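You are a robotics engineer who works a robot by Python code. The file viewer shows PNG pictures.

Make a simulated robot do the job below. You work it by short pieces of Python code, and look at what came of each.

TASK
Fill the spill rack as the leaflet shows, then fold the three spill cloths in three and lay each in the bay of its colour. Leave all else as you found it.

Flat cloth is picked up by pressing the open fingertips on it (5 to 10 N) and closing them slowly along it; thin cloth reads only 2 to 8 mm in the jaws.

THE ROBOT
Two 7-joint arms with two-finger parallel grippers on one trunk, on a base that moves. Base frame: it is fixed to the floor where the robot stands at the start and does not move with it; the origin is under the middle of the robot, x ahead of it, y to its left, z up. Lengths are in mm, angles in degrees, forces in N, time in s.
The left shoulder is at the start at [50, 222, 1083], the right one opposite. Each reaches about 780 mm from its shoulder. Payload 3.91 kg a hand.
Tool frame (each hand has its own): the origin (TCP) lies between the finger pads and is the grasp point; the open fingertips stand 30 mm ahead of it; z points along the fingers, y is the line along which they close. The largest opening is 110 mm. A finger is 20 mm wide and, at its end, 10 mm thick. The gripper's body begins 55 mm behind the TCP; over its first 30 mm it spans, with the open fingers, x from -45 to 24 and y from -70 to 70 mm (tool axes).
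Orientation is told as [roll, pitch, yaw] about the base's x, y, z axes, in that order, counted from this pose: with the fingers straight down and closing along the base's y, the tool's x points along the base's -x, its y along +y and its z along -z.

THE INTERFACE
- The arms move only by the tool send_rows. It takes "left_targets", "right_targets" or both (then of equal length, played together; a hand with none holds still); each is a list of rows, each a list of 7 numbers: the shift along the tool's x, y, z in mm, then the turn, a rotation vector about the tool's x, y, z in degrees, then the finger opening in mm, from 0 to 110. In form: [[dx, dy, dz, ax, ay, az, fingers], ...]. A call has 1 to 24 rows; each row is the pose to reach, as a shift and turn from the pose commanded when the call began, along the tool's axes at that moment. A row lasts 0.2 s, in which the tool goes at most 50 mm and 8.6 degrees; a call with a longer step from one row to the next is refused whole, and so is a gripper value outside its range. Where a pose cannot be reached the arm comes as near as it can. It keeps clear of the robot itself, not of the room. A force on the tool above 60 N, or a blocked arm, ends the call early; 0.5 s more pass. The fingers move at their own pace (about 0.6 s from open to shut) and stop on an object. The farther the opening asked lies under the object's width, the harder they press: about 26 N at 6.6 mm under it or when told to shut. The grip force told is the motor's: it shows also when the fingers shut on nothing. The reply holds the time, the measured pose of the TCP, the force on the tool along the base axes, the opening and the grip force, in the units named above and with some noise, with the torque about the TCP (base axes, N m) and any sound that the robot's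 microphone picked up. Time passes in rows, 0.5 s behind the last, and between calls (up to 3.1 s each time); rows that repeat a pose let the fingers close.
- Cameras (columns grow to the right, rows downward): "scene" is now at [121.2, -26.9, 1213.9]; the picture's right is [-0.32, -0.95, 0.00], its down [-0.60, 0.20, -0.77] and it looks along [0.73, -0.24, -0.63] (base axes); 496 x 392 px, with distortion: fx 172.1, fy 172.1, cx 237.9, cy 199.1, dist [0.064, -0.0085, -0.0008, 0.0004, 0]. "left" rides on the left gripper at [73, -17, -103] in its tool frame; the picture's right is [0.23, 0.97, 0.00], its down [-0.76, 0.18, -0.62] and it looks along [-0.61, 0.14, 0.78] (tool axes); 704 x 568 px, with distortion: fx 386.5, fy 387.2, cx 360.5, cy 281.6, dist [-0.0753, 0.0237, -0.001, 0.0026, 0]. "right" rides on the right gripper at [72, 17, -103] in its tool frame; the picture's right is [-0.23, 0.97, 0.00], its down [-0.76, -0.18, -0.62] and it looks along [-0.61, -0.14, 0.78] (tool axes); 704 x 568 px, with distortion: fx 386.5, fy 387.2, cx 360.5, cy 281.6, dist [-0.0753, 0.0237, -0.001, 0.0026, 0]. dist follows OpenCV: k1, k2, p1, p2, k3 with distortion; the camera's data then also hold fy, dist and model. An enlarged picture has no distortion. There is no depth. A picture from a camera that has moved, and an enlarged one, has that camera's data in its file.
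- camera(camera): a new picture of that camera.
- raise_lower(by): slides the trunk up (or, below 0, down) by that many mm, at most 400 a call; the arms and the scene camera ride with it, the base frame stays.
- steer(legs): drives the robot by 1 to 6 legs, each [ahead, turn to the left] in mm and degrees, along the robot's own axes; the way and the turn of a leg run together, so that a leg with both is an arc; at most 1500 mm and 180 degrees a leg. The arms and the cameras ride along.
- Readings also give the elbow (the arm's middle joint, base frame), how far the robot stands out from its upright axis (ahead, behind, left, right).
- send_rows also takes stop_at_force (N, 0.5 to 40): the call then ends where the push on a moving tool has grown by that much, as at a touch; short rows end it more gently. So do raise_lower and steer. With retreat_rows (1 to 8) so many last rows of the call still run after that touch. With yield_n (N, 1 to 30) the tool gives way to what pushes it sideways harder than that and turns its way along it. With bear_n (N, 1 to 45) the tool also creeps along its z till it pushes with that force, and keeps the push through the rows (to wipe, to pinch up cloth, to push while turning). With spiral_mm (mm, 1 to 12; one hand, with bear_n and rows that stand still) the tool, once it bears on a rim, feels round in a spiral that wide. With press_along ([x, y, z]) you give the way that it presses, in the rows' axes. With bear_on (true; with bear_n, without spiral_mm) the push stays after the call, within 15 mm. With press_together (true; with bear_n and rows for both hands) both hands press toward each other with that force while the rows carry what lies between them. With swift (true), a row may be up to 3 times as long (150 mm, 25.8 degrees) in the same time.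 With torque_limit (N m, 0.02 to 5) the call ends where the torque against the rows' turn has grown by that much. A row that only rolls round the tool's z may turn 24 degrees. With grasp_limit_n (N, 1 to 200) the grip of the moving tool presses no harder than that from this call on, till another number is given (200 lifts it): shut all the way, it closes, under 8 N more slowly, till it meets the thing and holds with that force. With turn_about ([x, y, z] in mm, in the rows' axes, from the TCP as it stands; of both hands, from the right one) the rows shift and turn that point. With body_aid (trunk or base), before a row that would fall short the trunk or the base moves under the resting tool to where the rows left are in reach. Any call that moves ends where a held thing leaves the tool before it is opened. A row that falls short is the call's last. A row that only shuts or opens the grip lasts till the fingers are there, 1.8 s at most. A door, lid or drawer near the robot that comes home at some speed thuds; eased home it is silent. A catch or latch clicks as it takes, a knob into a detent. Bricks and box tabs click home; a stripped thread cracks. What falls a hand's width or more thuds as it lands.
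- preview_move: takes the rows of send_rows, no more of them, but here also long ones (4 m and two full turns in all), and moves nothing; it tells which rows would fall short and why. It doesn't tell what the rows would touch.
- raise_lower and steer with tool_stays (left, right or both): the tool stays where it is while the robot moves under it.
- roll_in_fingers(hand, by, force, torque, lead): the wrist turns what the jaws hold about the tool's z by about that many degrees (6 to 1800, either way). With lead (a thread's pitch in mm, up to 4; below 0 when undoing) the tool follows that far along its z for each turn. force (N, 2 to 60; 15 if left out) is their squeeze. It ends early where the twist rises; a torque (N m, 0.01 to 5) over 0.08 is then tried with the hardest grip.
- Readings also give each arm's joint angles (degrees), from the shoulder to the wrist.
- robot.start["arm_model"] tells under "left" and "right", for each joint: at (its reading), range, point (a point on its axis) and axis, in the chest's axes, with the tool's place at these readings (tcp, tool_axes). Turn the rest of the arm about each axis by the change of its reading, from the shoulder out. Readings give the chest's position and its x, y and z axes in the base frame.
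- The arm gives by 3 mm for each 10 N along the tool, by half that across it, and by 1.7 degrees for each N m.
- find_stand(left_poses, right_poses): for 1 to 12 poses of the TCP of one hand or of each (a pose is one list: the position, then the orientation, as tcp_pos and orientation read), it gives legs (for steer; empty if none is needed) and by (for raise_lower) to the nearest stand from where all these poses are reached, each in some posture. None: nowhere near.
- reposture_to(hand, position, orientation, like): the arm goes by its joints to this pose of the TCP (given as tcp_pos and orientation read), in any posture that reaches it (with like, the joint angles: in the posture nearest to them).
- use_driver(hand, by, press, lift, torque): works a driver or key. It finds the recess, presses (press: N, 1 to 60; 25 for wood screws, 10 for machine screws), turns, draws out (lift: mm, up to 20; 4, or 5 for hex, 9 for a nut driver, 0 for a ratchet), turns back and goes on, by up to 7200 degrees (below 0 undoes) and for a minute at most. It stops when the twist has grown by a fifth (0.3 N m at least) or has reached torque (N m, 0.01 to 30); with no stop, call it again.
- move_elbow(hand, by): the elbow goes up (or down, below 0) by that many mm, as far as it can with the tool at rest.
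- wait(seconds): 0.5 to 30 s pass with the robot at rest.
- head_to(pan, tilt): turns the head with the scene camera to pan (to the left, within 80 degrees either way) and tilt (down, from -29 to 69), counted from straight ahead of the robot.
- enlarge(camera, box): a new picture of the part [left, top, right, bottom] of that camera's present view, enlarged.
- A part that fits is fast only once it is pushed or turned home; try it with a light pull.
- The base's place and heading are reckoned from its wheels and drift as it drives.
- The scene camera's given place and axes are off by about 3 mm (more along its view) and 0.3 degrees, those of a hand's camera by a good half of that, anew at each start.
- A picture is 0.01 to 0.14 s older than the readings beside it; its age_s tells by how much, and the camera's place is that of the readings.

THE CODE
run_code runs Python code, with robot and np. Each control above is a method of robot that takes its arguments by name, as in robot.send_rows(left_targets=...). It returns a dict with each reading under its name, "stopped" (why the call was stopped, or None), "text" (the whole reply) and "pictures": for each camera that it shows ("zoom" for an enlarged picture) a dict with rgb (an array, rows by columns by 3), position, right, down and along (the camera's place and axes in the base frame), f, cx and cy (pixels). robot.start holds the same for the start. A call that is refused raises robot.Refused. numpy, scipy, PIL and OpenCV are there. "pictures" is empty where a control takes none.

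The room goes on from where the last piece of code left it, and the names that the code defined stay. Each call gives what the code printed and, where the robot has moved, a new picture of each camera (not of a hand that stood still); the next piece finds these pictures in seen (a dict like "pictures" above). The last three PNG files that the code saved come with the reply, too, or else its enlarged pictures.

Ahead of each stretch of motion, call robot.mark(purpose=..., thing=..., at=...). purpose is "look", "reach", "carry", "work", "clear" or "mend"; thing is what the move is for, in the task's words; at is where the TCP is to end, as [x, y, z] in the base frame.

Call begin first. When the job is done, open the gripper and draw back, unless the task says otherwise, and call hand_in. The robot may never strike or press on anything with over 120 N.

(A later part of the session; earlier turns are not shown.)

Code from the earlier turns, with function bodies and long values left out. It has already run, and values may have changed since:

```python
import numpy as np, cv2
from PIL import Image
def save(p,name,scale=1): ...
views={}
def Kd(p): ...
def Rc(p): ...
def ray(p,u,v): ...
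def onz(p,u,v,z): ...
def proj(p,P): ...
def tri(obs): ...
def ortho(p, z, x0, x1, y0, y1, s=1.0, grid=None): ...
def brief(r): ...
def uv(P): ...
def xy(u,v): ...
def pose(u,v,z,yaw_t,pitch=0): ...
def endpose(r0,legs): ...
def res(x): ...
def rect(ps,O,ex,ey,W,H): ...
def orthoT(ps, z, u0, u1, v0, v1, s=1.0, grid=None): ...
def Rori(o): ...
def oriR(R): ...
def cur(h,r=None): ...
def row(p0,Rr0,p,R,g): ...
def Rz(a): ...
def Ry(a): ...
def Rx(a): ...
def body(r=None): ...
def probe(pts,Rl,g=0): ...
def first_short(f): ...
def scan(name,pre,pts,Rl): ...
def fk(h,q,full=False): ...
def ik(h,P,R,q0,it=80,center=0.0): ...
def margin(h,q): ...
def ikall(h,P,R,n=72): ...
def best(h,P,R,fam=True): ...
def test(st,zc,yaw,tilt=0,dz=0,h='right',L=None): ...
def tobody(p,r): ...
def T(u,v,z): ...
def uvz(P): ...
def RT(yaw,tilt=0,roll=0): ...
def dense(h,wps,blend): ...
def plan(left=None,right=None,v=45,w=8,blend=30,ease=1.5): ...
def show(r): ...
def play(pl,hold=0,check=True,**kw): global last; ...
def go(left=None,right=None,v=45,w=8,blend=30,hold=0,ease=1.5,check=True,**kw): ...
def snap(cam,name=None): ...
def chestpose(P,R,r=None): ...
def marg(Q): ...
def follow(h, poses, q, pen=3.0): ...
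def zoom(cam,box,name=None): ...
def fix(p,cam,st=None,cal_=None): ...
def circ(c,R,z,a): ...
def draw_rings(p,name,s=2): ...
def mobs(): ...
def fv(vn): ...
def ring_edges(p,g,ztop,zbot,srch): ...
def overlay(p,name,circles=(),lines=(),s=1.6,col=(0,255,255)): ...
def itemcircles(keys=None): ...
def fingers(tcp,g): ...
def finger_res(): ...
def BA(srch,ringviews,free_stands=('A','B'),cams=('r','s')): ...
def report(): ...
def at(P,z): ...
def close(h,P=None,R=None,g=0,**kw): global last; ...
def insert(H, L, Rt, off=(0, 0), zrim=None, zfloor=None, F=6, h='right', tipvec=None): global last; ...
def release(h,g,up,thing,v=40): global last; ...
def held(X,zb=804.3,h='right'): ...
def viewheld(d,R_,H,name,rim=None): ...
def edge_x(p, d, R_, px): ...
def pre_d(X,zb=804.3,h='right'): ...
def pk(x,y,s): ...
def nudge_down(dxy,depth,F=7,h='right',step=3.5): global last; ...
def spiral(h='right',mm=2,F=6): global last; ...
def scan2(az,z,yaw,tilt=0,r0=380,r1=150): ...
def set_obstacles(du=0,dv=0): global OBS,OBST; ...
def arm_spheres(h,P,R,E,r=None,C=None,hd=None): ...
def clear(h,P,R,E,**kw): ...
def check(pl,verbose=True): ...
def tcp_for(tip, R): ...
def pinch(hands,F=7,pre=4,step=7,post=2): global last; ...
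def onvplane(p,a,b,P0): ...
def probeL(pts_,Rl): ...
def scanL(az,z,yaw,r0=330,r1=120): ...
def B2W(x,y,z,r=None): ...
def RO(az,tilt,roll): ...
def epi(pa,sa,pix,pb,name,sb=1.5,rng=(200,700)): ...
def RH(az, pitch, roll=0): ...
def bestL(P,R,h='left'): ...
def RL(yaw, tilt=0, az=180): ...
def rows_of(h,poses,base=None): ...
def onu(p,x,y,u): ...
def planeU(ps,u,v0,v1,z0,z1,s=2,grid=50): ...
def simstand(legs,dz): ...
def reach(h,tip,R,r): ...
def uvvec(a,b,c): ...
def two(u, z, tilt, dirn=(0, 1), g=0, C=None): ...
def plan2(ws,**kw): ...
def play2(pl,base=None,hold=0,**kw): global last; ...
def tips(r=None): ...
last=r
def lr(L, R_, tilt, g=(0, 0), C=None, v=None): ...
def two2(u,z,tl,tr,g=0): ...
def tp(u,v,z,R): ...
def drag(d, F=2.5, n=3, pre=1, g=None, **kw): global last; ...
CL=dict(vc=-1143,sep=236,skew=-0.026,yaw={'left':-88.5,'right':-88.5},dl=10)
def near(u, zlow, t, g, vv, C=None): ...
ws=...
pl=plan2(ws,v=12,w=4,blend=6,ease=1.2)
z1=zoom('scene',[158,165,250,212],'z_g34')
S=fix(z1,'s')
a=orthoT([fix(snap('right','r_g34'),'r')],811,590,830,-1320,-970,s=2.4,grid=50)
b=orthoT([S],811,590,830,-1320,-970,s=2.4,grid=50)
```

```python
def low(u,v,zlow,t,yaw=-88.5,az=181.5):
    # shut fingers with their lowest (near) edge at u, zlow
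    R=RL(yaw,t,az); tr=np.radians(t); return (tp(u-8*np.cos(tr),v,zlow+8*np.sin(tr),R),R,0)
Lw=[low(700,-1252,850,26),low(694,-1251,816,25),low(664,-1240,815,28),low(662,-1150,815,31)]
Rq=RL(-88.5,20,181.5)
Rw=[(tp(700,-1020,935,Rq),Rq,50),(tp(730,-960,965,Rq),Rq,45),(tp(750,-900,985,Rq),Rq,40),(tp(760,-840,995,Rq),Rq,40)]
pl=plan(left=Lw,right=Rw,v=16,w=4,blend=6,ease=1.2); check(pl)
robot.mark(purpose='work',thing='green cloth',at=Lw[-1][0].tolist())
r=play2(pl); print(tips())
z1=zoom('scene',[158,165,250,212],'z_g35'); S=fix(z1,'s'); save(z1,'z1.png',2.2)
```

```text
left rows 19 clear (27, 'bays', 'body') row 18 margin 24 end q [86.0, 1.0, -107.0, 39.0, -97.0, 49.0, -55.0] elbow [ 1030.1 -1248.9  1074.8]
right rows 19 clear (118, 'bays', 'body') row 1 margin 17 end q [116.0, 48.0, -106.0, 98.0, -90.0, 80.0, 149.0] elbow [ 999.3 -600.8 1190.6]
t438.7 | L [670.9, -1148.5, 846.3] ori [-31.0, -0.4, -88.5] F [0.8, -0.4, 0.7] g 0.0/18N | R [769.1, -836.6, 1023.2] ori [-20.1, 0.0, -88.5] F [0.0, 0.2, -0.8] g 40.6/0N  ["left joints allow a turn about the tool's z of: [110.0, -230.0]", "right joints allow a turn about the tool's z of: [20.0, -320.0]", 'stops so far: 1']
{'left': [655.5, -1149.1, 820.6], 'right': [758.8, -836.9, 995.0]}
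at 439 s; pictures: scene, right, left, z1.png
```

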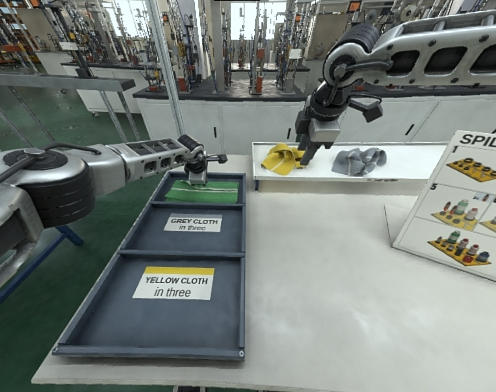

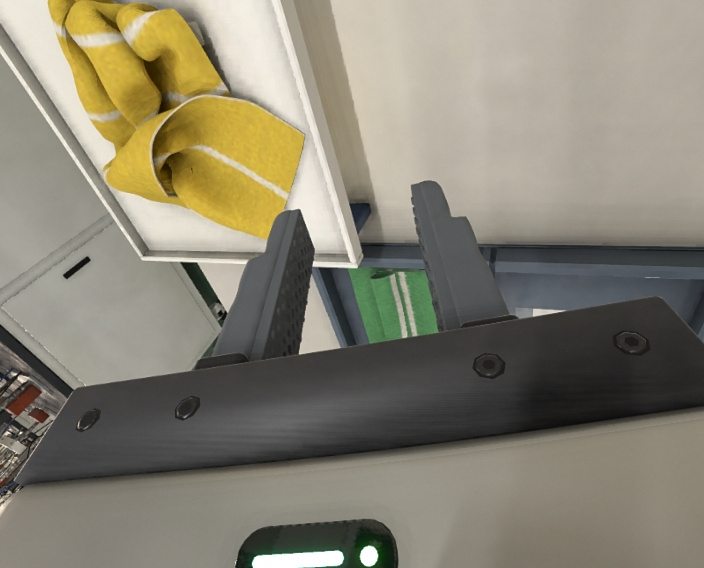

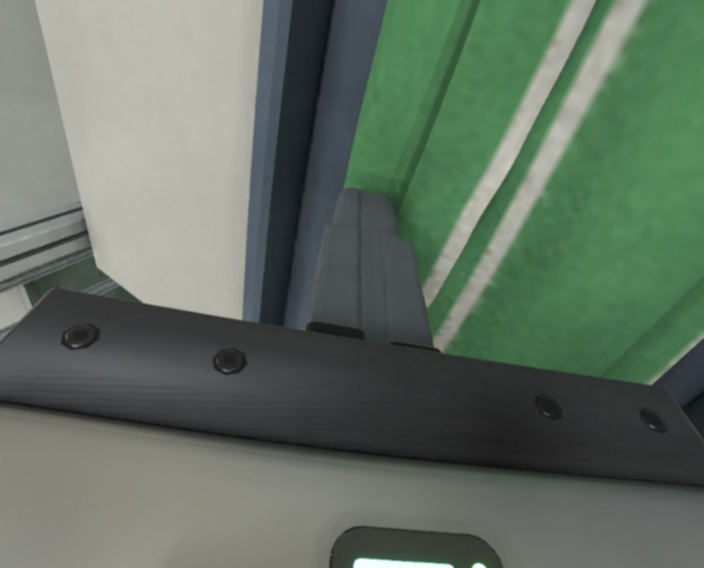

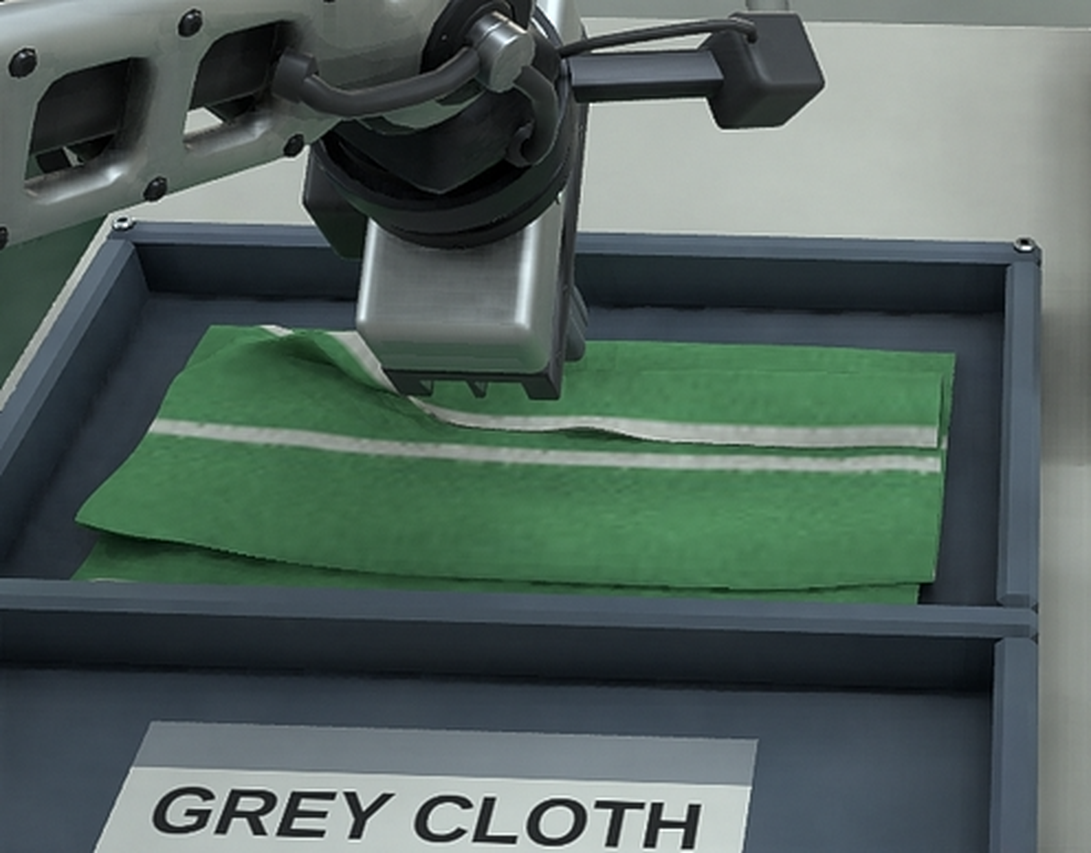

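```python
S4=fix(views['z_g34'],'s'); R4=fix(views['r_g34'],'r')
for nm,obs in [('hem corner',[(S4,*pk(937,448,2.2)),(R4,496,78)]),('stripe end',[(S4,*pk(940,466,2.2)),(R4,512,71)]),('fold',[(S4,*pk(941,376,2.2)),(R4,439,84)]),('far crease',[(S4,*pk(954,356,2.2)),(R4,390,78)]),('near crease',[(S4,*pk(934,583,2.2)),(R4,662,58)])]:
    X,e=tri(obs); print(nm,uvz(X),e)
zl=zoom('left',[380,0,704,330],'zl_g35'); save(zl,'zl.png',1.2)
zr=zoom('right',[345,255,455,345],'zr_g35'); save(zr,'zr.png',1.2)
z1=zoom('scene',[174,176,212,196],'z_g36'); save(z1,'z1.png',2.2)
```

```text
hem corner [  694.3 -1018.9   810.7] [0.0, 0.0]
stripe end [  701.  -1017.2   808.8] [0.4, 0.4]
fold [  669.5 -1018.4   820.1] [1.1, 1.1]
far crease [  636.7 -1016.7   804.1] [0.4, 0.4]
near crease [  757.9 -1015.5   811.4] [0.1, 0.1]
at 439 s; pictures: zl.png, zr.png, z1.png
```

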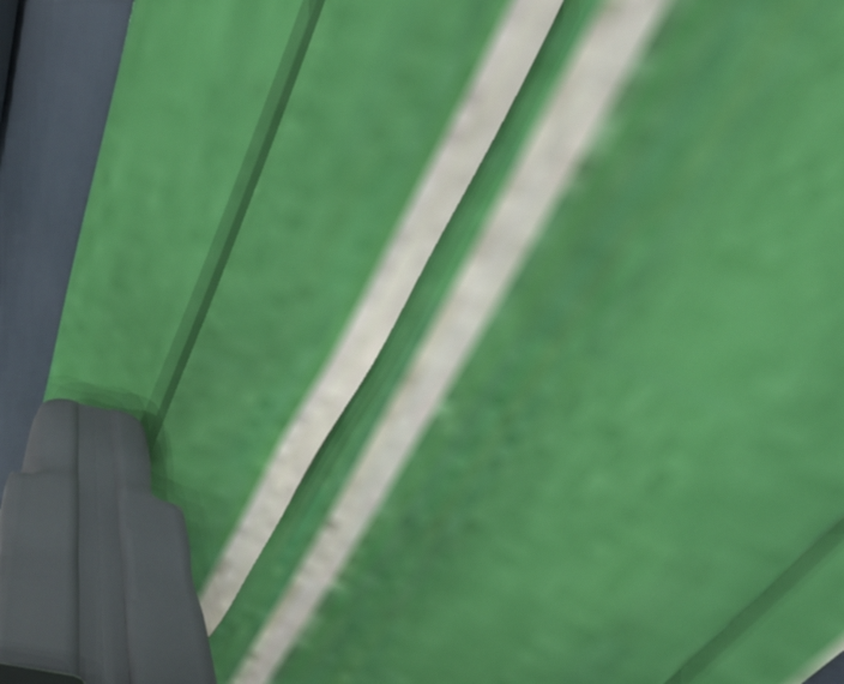

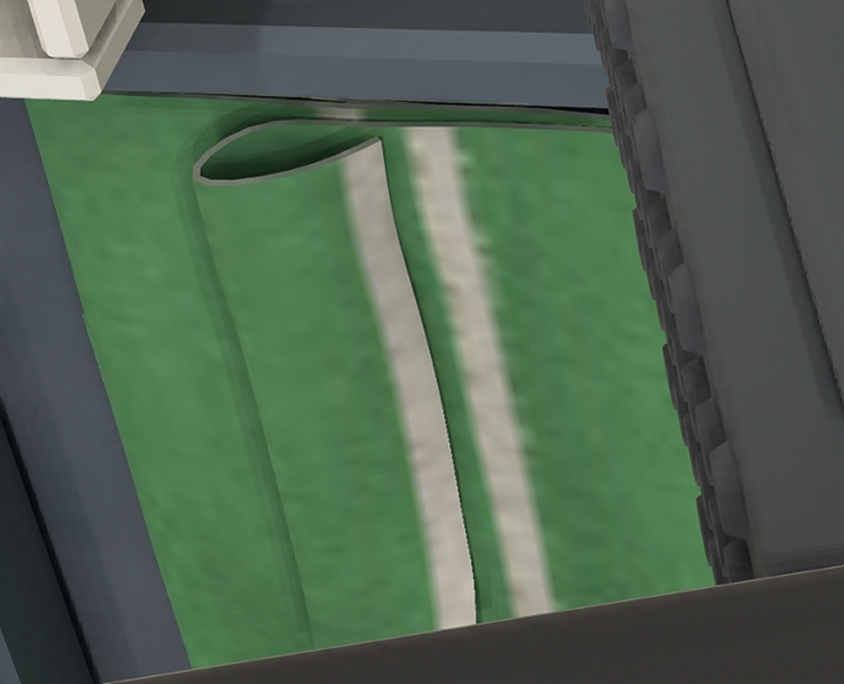

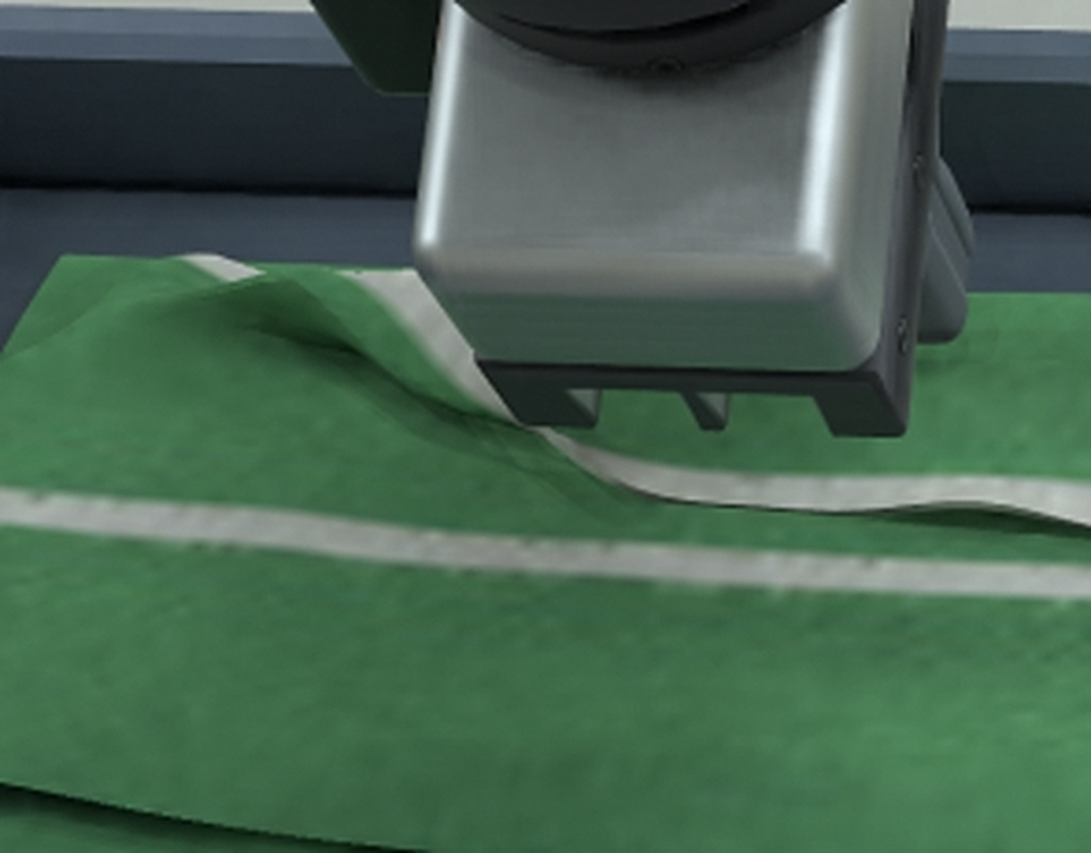

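```python
def near1(u,v,zlow,t,g,yaw=-88.5):
    tr=np.radians(t); R=RL(yaw,t,181.5); return (tp(u-g/2*np.cos(tr),v,zlow+5*np.sin(tr)+g/2*np.sin(tr),R),R,g)
S5=fix(views['z_g35'],'s'); print('arch',uvz(onz(S5,*pk(590,428,2.2),816)))
Lw=[near1(664,-1147,842,31,8),near1(703,-1134,838,27,54),near1(704,-1134,810.5,26,54),near1(684,-1134,811,31,54),near1(648,-1134,812,40,54)]
pl=plan(left=Lw,v=11,w=4,blend=[10,6,2,2],ease=1.2); check(pl)
robot.mark(purpose='work',thing='green cloth',at=Lw[-1][0].tolist())
r=play2(pl); print(tips())
z1=zoom('scene',[158,165,250,212],'z_g37'); S=fix(z1,'s'); save(z1,'z1.png',2.2)
zr=zoom('right',[345,255,455,345],'zr_g37'); save(zr,'zr.png',1.0)
```

```text
arch [  699.7 -1128.8   816. ]
left rows 12 clear (32, 'bays', 'body') row 8 margin 22 end q [85.0, -1.0, -108.0, 38.0, -106.0, 42.0, -47.0] elbow [ 1027.6 -1237.2  1070.8]
t441.4 | L [645.5, -1136.1, 854.5] ori [-40.0, 0.2, -88.4] F [0.3, -0.4, 0.8] g 54.0/0N | R [769.1, -836.9, 1023.2] ori [-20.1, 0.0, -88.5] F [0.4, -0.6, 0.6] g 40.6/0N  ["left joints allow a turn about the tool's z of: [120.0, -220.0]", 'stops so far: 1']
{'left': [626.2, -1136.6, 831.5], 'right': [758.8, -837.2, 995.0]}
at 442 s; pictures: scene, left, z1.png, zr.png
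```

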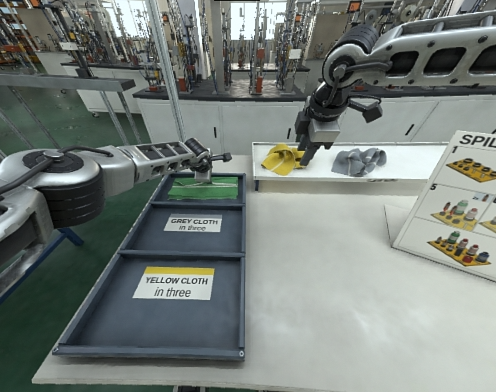

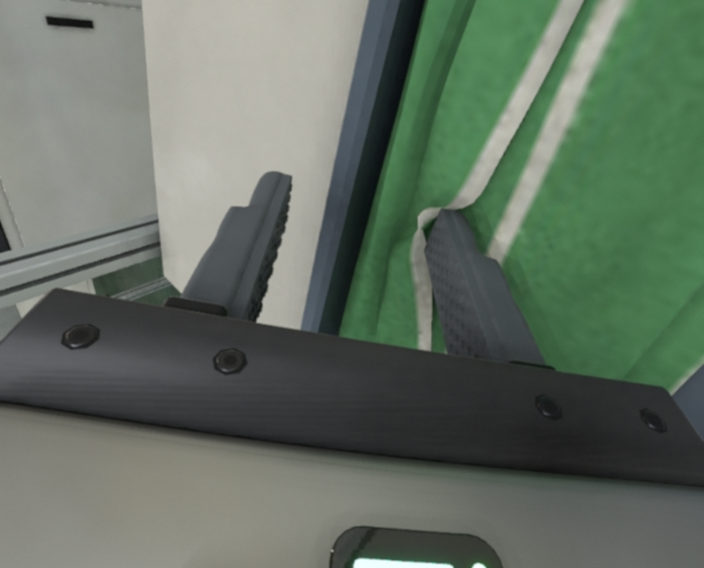

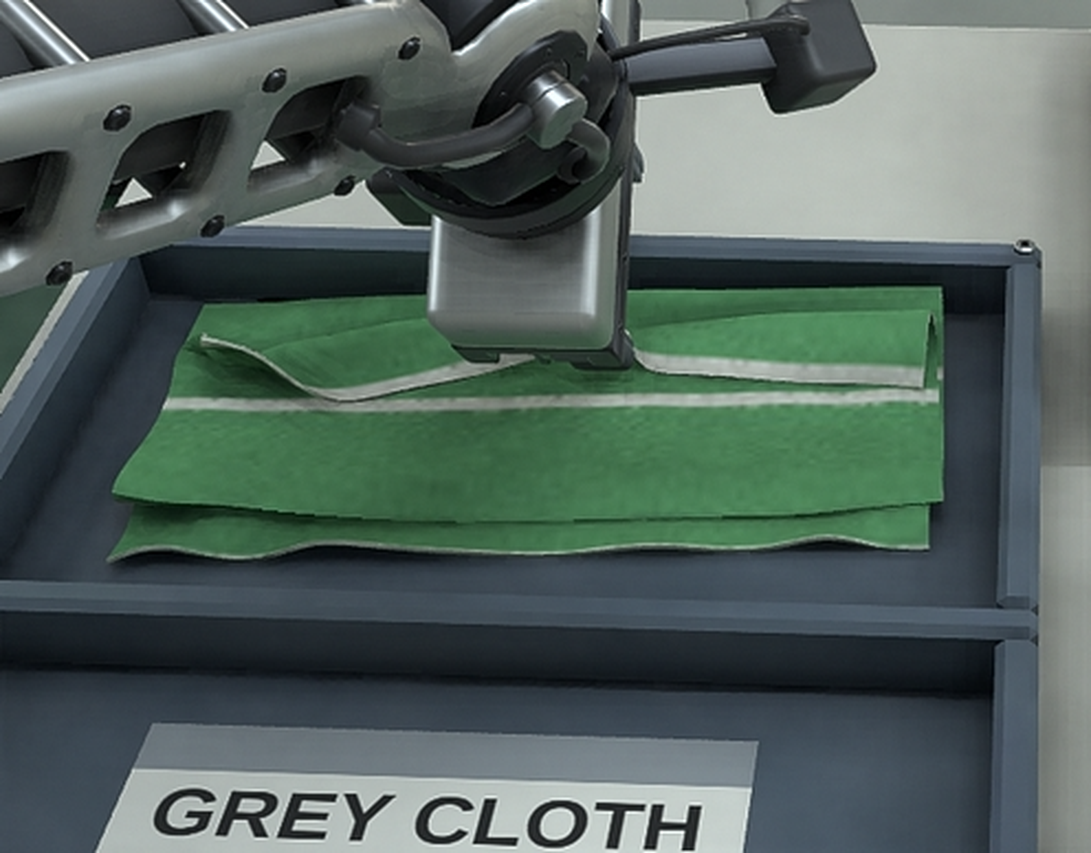

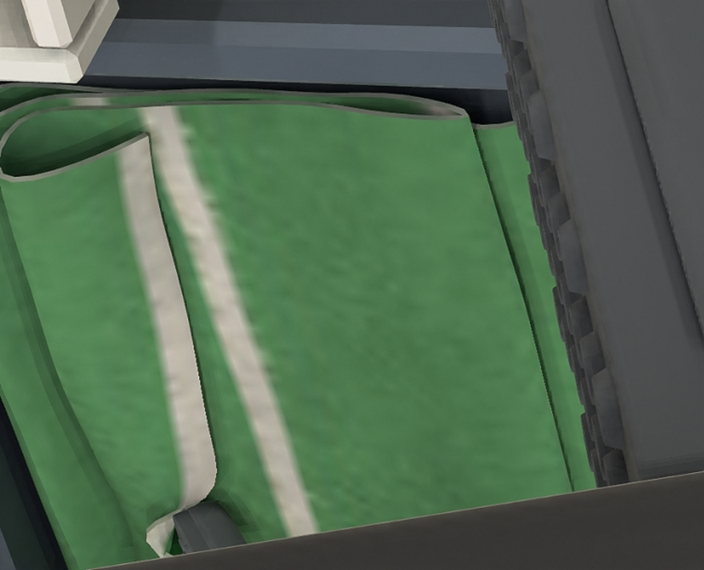

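```python
Image.fromarray(orthoT([S],809,590,830,-1320,-970,s=2.8,grid=20)).save('o1.png')
zl=zoom('left',[340,130,560,320],'zl_g37'); save(zl,'zl.png',1.2)
print(last['left_joint angles'],last['right_joint angles'])
```

```text
[86.1, -1.8, -112.2, 36.4, -100.6, 40.0, -47.9] [122.6, 46.4, -116.2, 97.7, -85.6, 75.0, 148.5]
at 442 s; pictures: o1.png, zl.png
```

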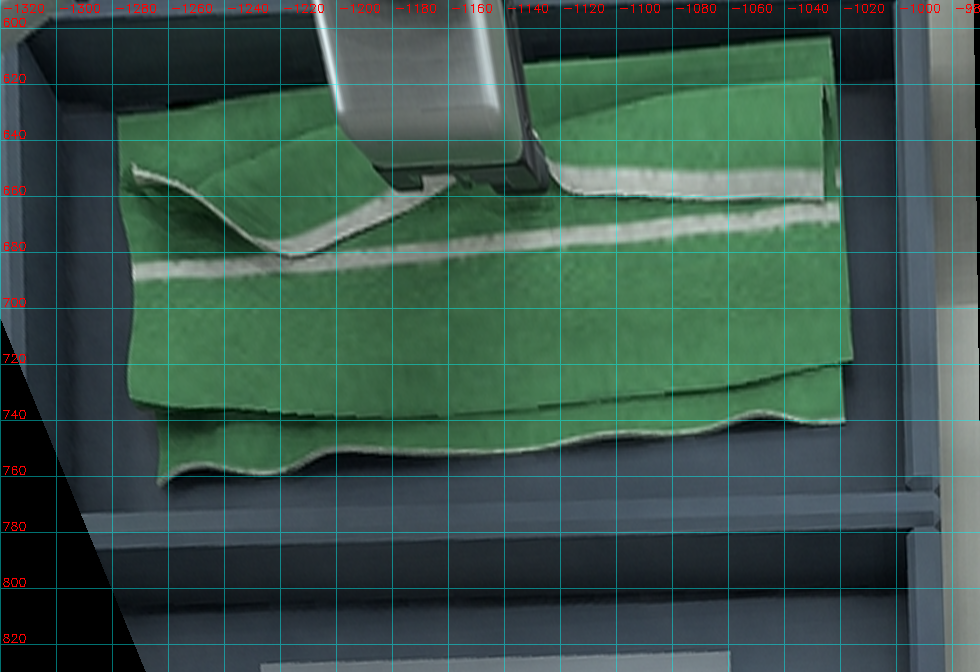

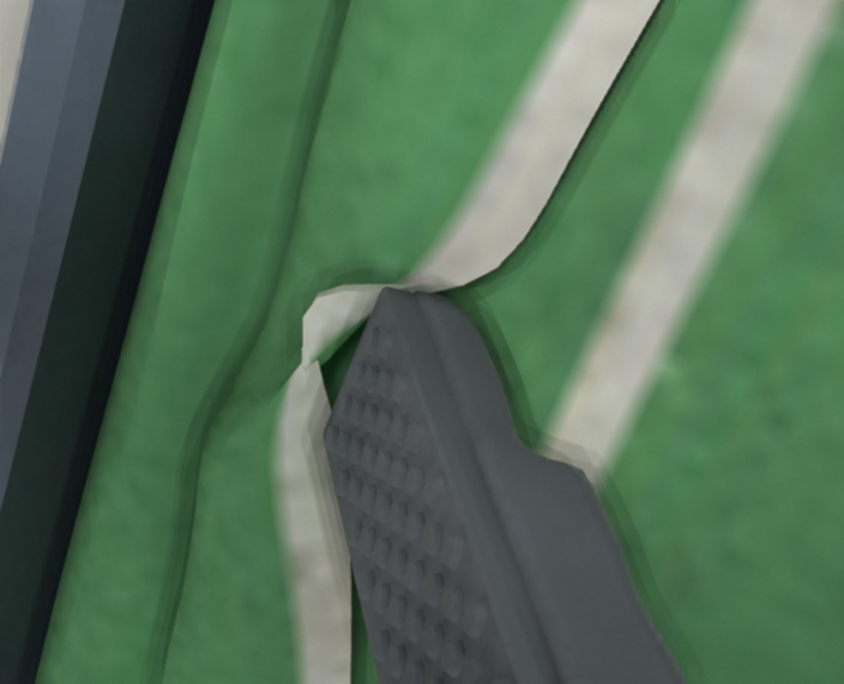

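```python
Lw=[near1(668,-1137,822,36,50),near1(695,-1190,845,33,44),near1(700,-1256,838,33,40)]
pl=plan(left=Lw,v=24,w=4,blend=[10,25],ease=1.2); check(pl)
robot.mark(purpose='mend',thing='green cloth',at=Lw[-1][0].tolist())
r=play2(pl); print(tips())
z1=zoom('scene',[158,165,250,212],'z_g38'); S=fix(z1,'s'); save(z1,'z1.png',2.2)
zl=zoom('left',[300,0,600,260],'zl_g38'); save(zl,'zl.png',1.3)
```

```text
left rows 8 clear (36, 'bays', 'body') row 1 margin 23 end q [92.0, 22.0, -108.0, 60.0, -99.0, 47.0, -54.0] elbow [ 1065.8 -1350.9  1104.4]
t444.0 | L [699.3, -1255.4, 878.7] ori [-33.0, -0.1, -88.8] F [-0.3, 0.1, 0.1] g 39.8/0N | R [769.1, -836.9, 1023.1] ori [-20.1, 0.0, -88.5] F [0.3, -0.2, -1.1] g 40.6/0N  ["left joints allow a turn about the tool's z of: [110.0, -230.0]", 'stops so far: 1']
{'left': [683.0, -1255.8, 853.5], 'right': [758.8, -837.2, 994.9]}
at 444 s; pictures: scene, left, z1.png, zl.png
```

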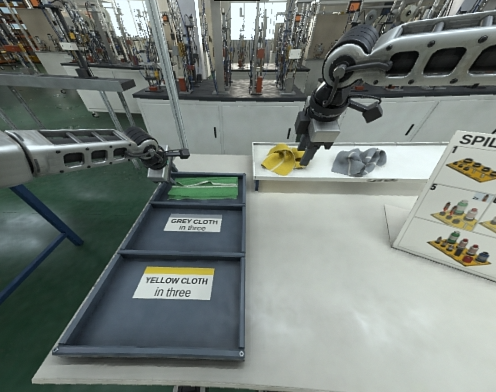

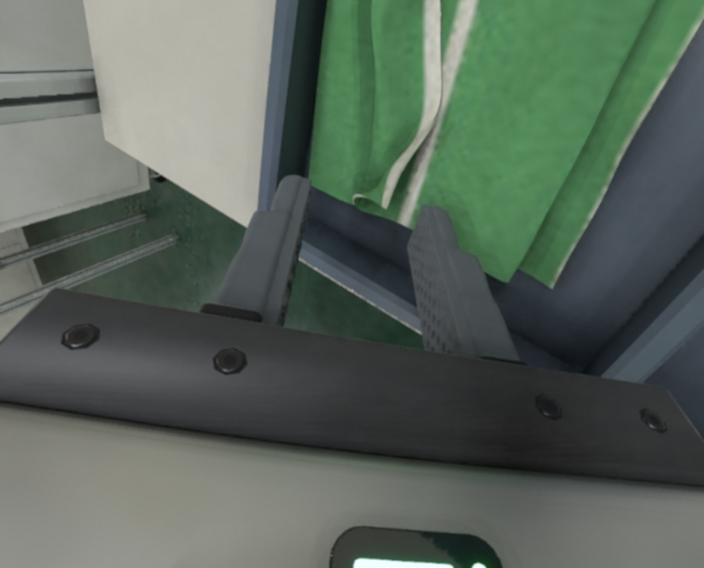

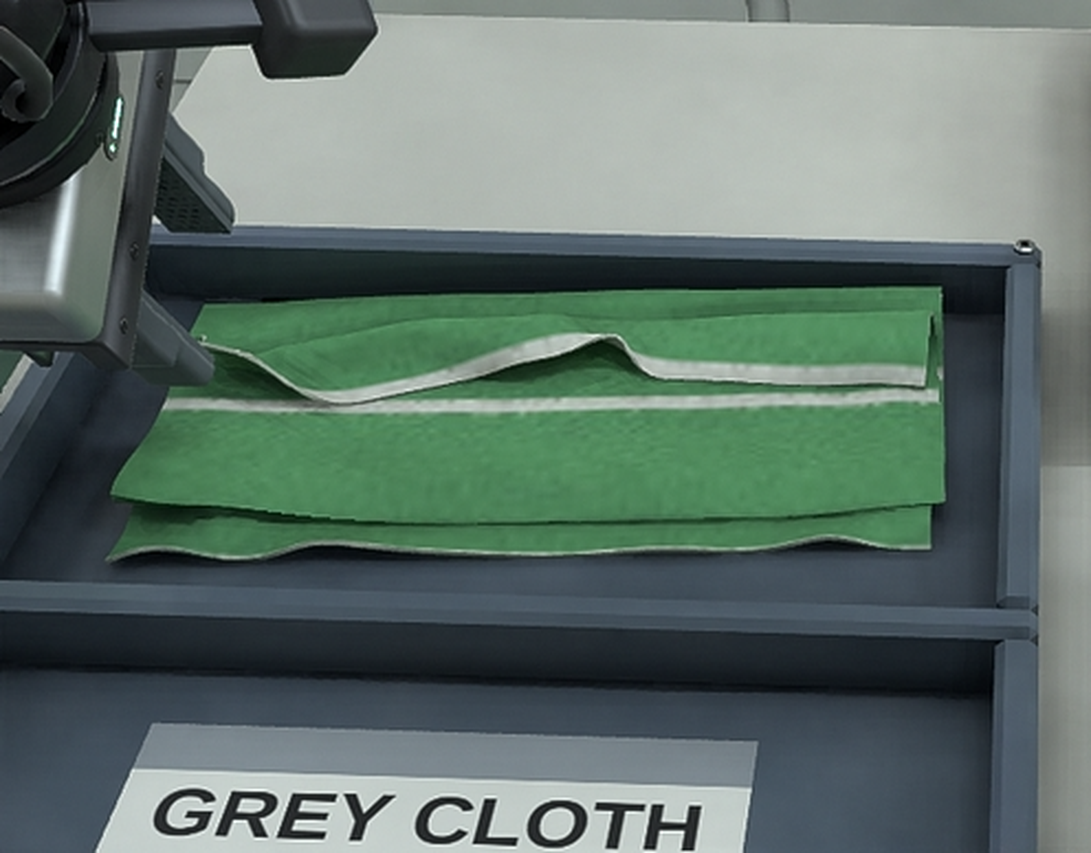

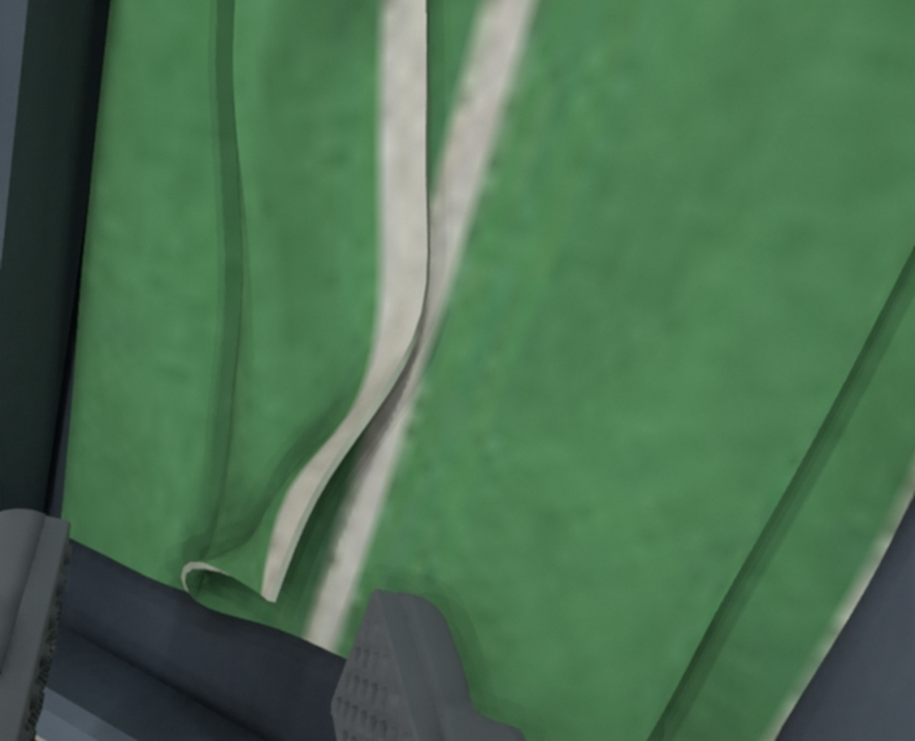

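```python
Lz=fix(views['zl_g38'],'l')
for nm,obs in [('corner',[(S,*pk(202,338,2.2)),(Lz,*pk(273,600,1.3))]),('20 in',[(S,*pk(250,355,2.2)),(Lz,*pk(305,505,1.3))]),('low',[(S,*pk(335,403,2.2)),(Lz,*pk(425,300,1.3))])]:
    X,e=tri(obs); print(nm,uvz(X),e)
print([uvz(onz(Lz,*pk(186,572,1.3),z)).tolist() for z in (812,816,820)])
print([uvz(onz(S,*pk(605,336,2.2),z)).tolist() for z in (818,822,826)])
```

```text
corner [  684.8 -1254.7   834.7] [0.0, 0.0]
20 in [  681.5 -1242.2   826.2] [0.0, 0.0]
low [  684.  -1214.4   810.4] [2.2, 2.2]
[[657.3, -1270.3, 812.0], [659.3, -1268.0, 816.0], [661.4, -1265.8, 820.0]]
[[652.4, -1132.8, 818.0], [657.8, -1131.4, 822.0], [663.1, -1129.9, 826.0]]
at 444 s; pictures: none, as the robot has not moved
```

```python
Rg=RL(-88.5,37,181.5); Pg=tp(672,-1252,824.5,Rg)
pl=plan(left=[(Pg-22*Rg[:,2],Rg,30),(Pg,Rg,30)],v=11,w=4,blend=5,ease=1.2); check(pl)
robot.mark(purpose='mend',thing='green cloth',at=Pg.tolist())
r=play2(pl); print(tips())
r=close('left')
zl=zoom('left',[260,90,500,290],'zl_g39'); save(zl,'zl.png',1.2)
```

```text
left rows 5 clear (14, 'bays', 'body') row 5 margin 34 end q [89.0, 20.0, -112.0, 58.0, -103.0, 39.0, -49.0] elbow [ 1061.4 -1342.9  1091.7]
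t445.4 | L [692.1, -1250.1, 847.3] ori [-36.9, 0.1, -88.5] F [0.8, 0.8, 1.1] g 29.8/0N | R [769.2, -836.9, 1023.2] ori [-20.1, 0.0, -88.5] F [1.1, 0.5, -0.4] g 40.6/0N  ["left joints allow a turn about the tool's z of: [120.0, -230.0]", 'stops so far: 1']
{'left': [674.1, -1250.5, 823.3], 'right': [758.9, -837.1, 995.0]}
t445.9 | L [692.2, -1250.3, 847.3] ori [-36.9, 0.1, -88.4] F [-0.5, -0.3, -0.2] g 2.0/26N | R [769.1, -837.0, 1023.1] ori [-20.1, 0.0, -88.5] F [0.2, 0.3, -0.3] g 40.6/0N  ["left joints allow a turn about the tool's z of: [120.0, -230.0]", 'stops so far: 1']
at 446 s; pictures: scene, left, zl.png
```

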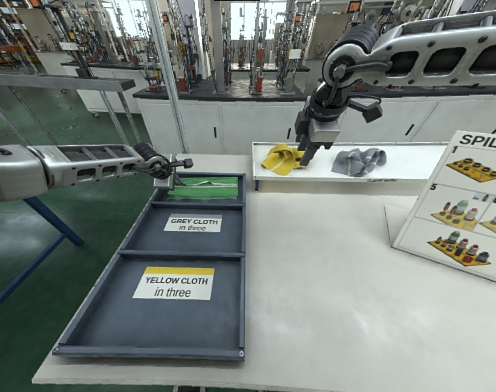

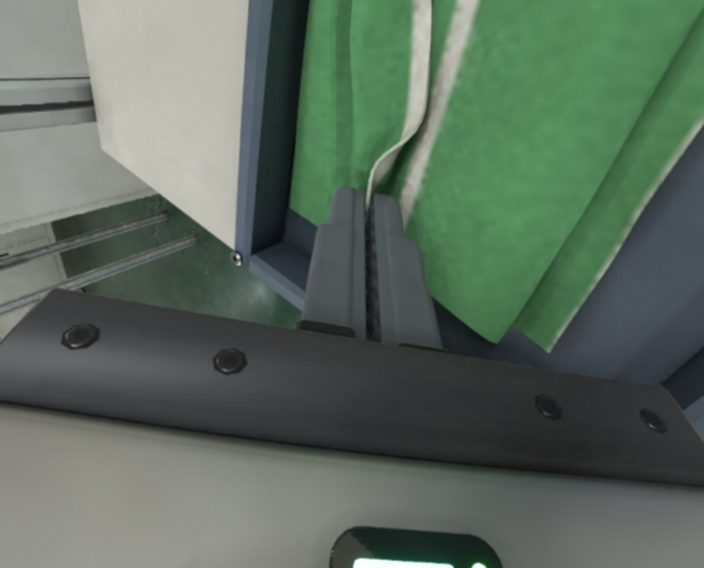

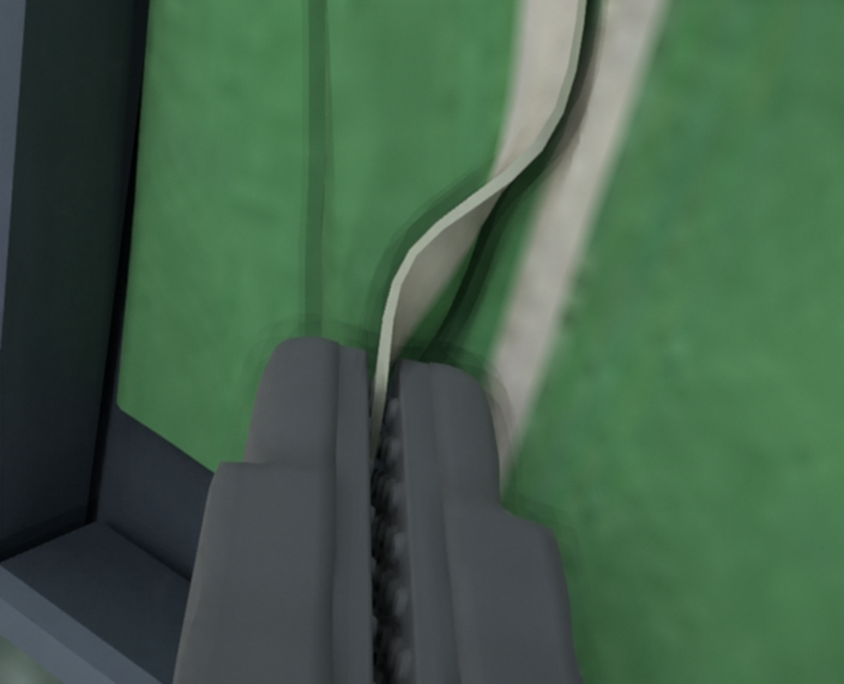

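```python
Rg2=RL(-88.5,30,181.5)
Lw=[(tp(680,-1250,870,Rg),Rg,0),(tp(690,-1240,925,Rg2),Rg2,0)]
Rq=RL(-88.5,33,181.5)
Rw=[(tp(750,-960,960,Rq),Rq,36),(tp(725,-1020,900,Rq),Rq,34)]
pl=plan(left=Lw,right=Rw,v=26,w=4,blend=30,ease=1.5); check(pl)
robot.mark(purpose='mend',thing='green cloth',at=Lw[-1][0].tolist())
r=play2(pl); print(tips())
z1=zoom('scene',[150,135,260,215],'z_g40'); S=fix(z1,'s'); save(z1,'z1.png',2.2)
```

```text
left rows 10 clear (17, 'bays', 'body') row 1 margin 35 end q [102.0, 21.0, -111.0, 61.0, -88.0, 55.0, -57.0] elbow [ 1066.1 -1342.6  1153.1]
right rows 10 clear (101, 'bays', 'body') row 10 margin -1 end q [98.0, 19.0, -105.0, 84.0, -115.0, 72.0, 172.0] elbow [ 936.6 -748.2 1136.7]
t448.5 | L [703.7, -1239.6, 950.0] ori [-30.1, 0.0, -88.3] F [-0.1, -0.1, -0.3] g 2.0/26N | R [740.9, -1020.6, 923.0] ori [-33.1, 0.5, -88.5] F [-0.3, 1.1, -0.8] g 34.5/0N  ["left joints allow a turn about the tool's z of: [110.0, -230.0]", "right joints allow a turn about the tool's z of: [0.0, -350.0]", 'stops so far: 1']
{'left': [688.7, -1240.0, 924.0], 'right': [724.5, -1020.8, 897.9]}
at 449 s; pictures: scene, right, left, z1.png
```

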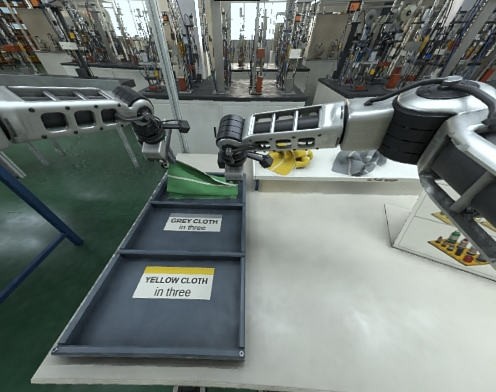

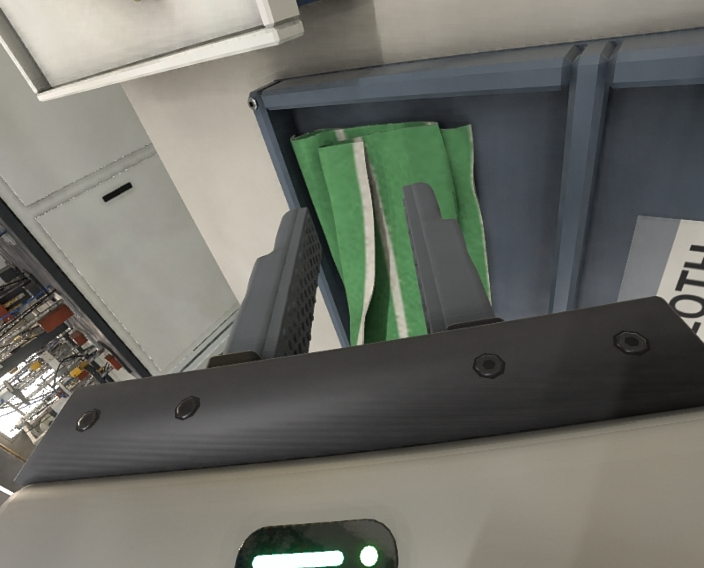

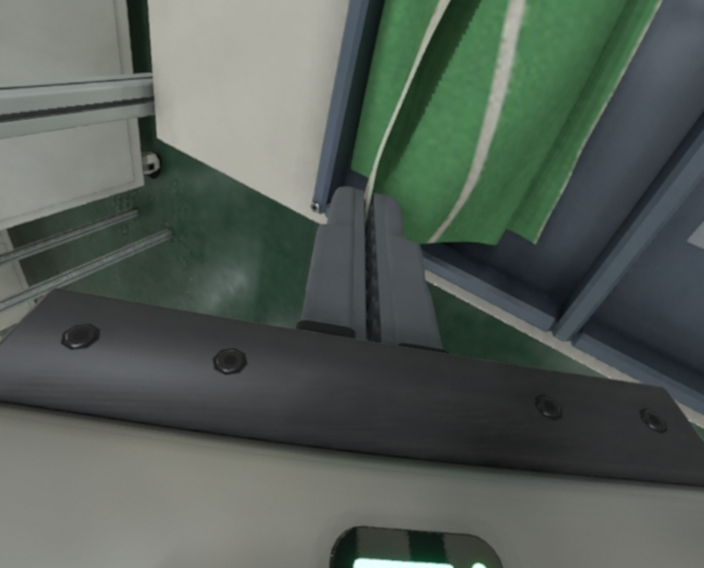

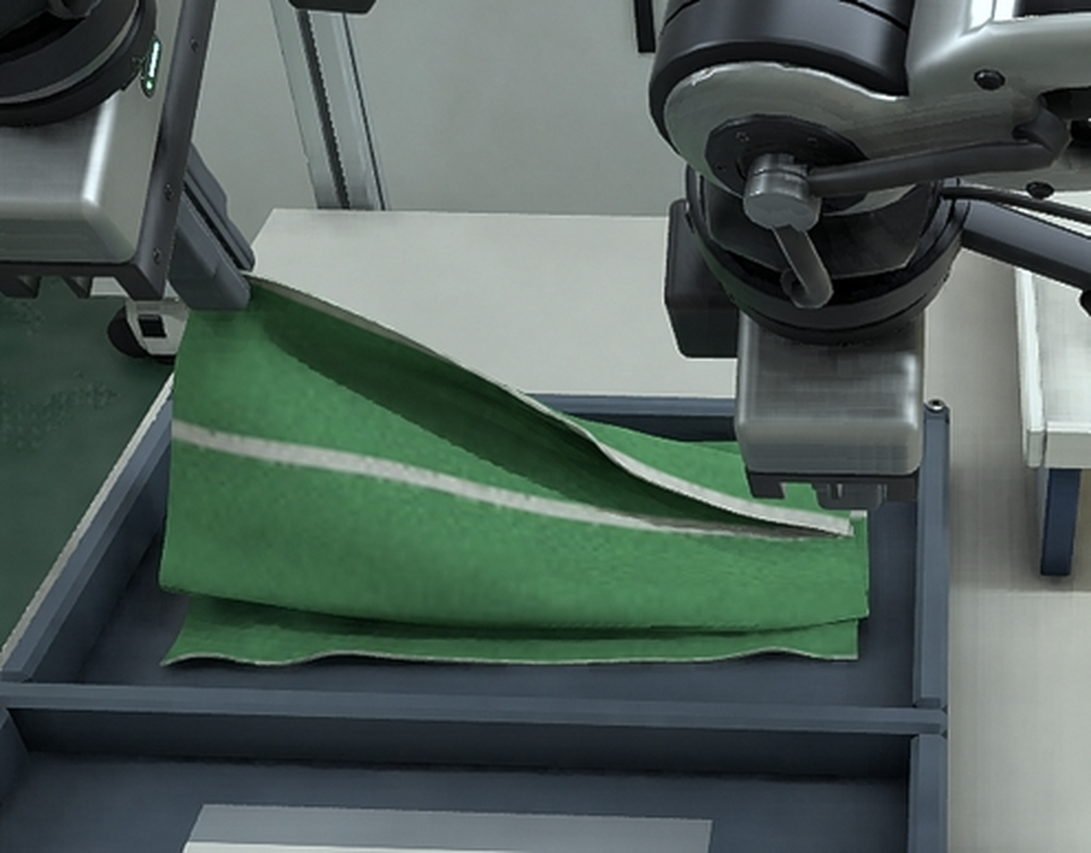

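```python
Lw=[(tp(690,-1215,972,Rg2),Rg2,0)]
pl=plan(left=Lw,v=20,w=4,ease=1.5); check(pl)
robot.mark(purpose='mend',thing='green cloth',at=Lw[-1][0].tolist())
r=play2(pl); print(tips())
z1=zoom('scene',[160,125,260,215],'z_g41'); S=fix(z1,'s'); save(z1,'z1.png',2.2)
zr=zoom('right',[270,100,490,350],'zr_g41'); save(zr,'zr.png',1.3)
```

```text
left rows 4 clear (133, 'bays', 'body') row 1 margin 39 end q [104.0, 18.0, -105.0, 60.0, -89.0, 62.0, -56.0] elbow [ 1063.4 -1330.   1168.1]
t449.7 | L [705.2, -1215.3, 997.8] ori [-30.1, 0.0, -88.3] F [0.7, 0.0, 0.2] g 2.0/26N | R [741.0, -1020.5, 923.1] ori [-33.1, 0.5, -88.5] F [0.6, -0.1, -0.3] g 34.5/0N  ["left joints allow a turn about the tool's z of: [110.0, -230.0]", 'stops so far: 1']
{'left': [690.2, -1215.7, 971.8], 'right': [724.6, -1020.7, 898.0]}
at 450 s; pictures: scene, left, z1.png, zr.png
```

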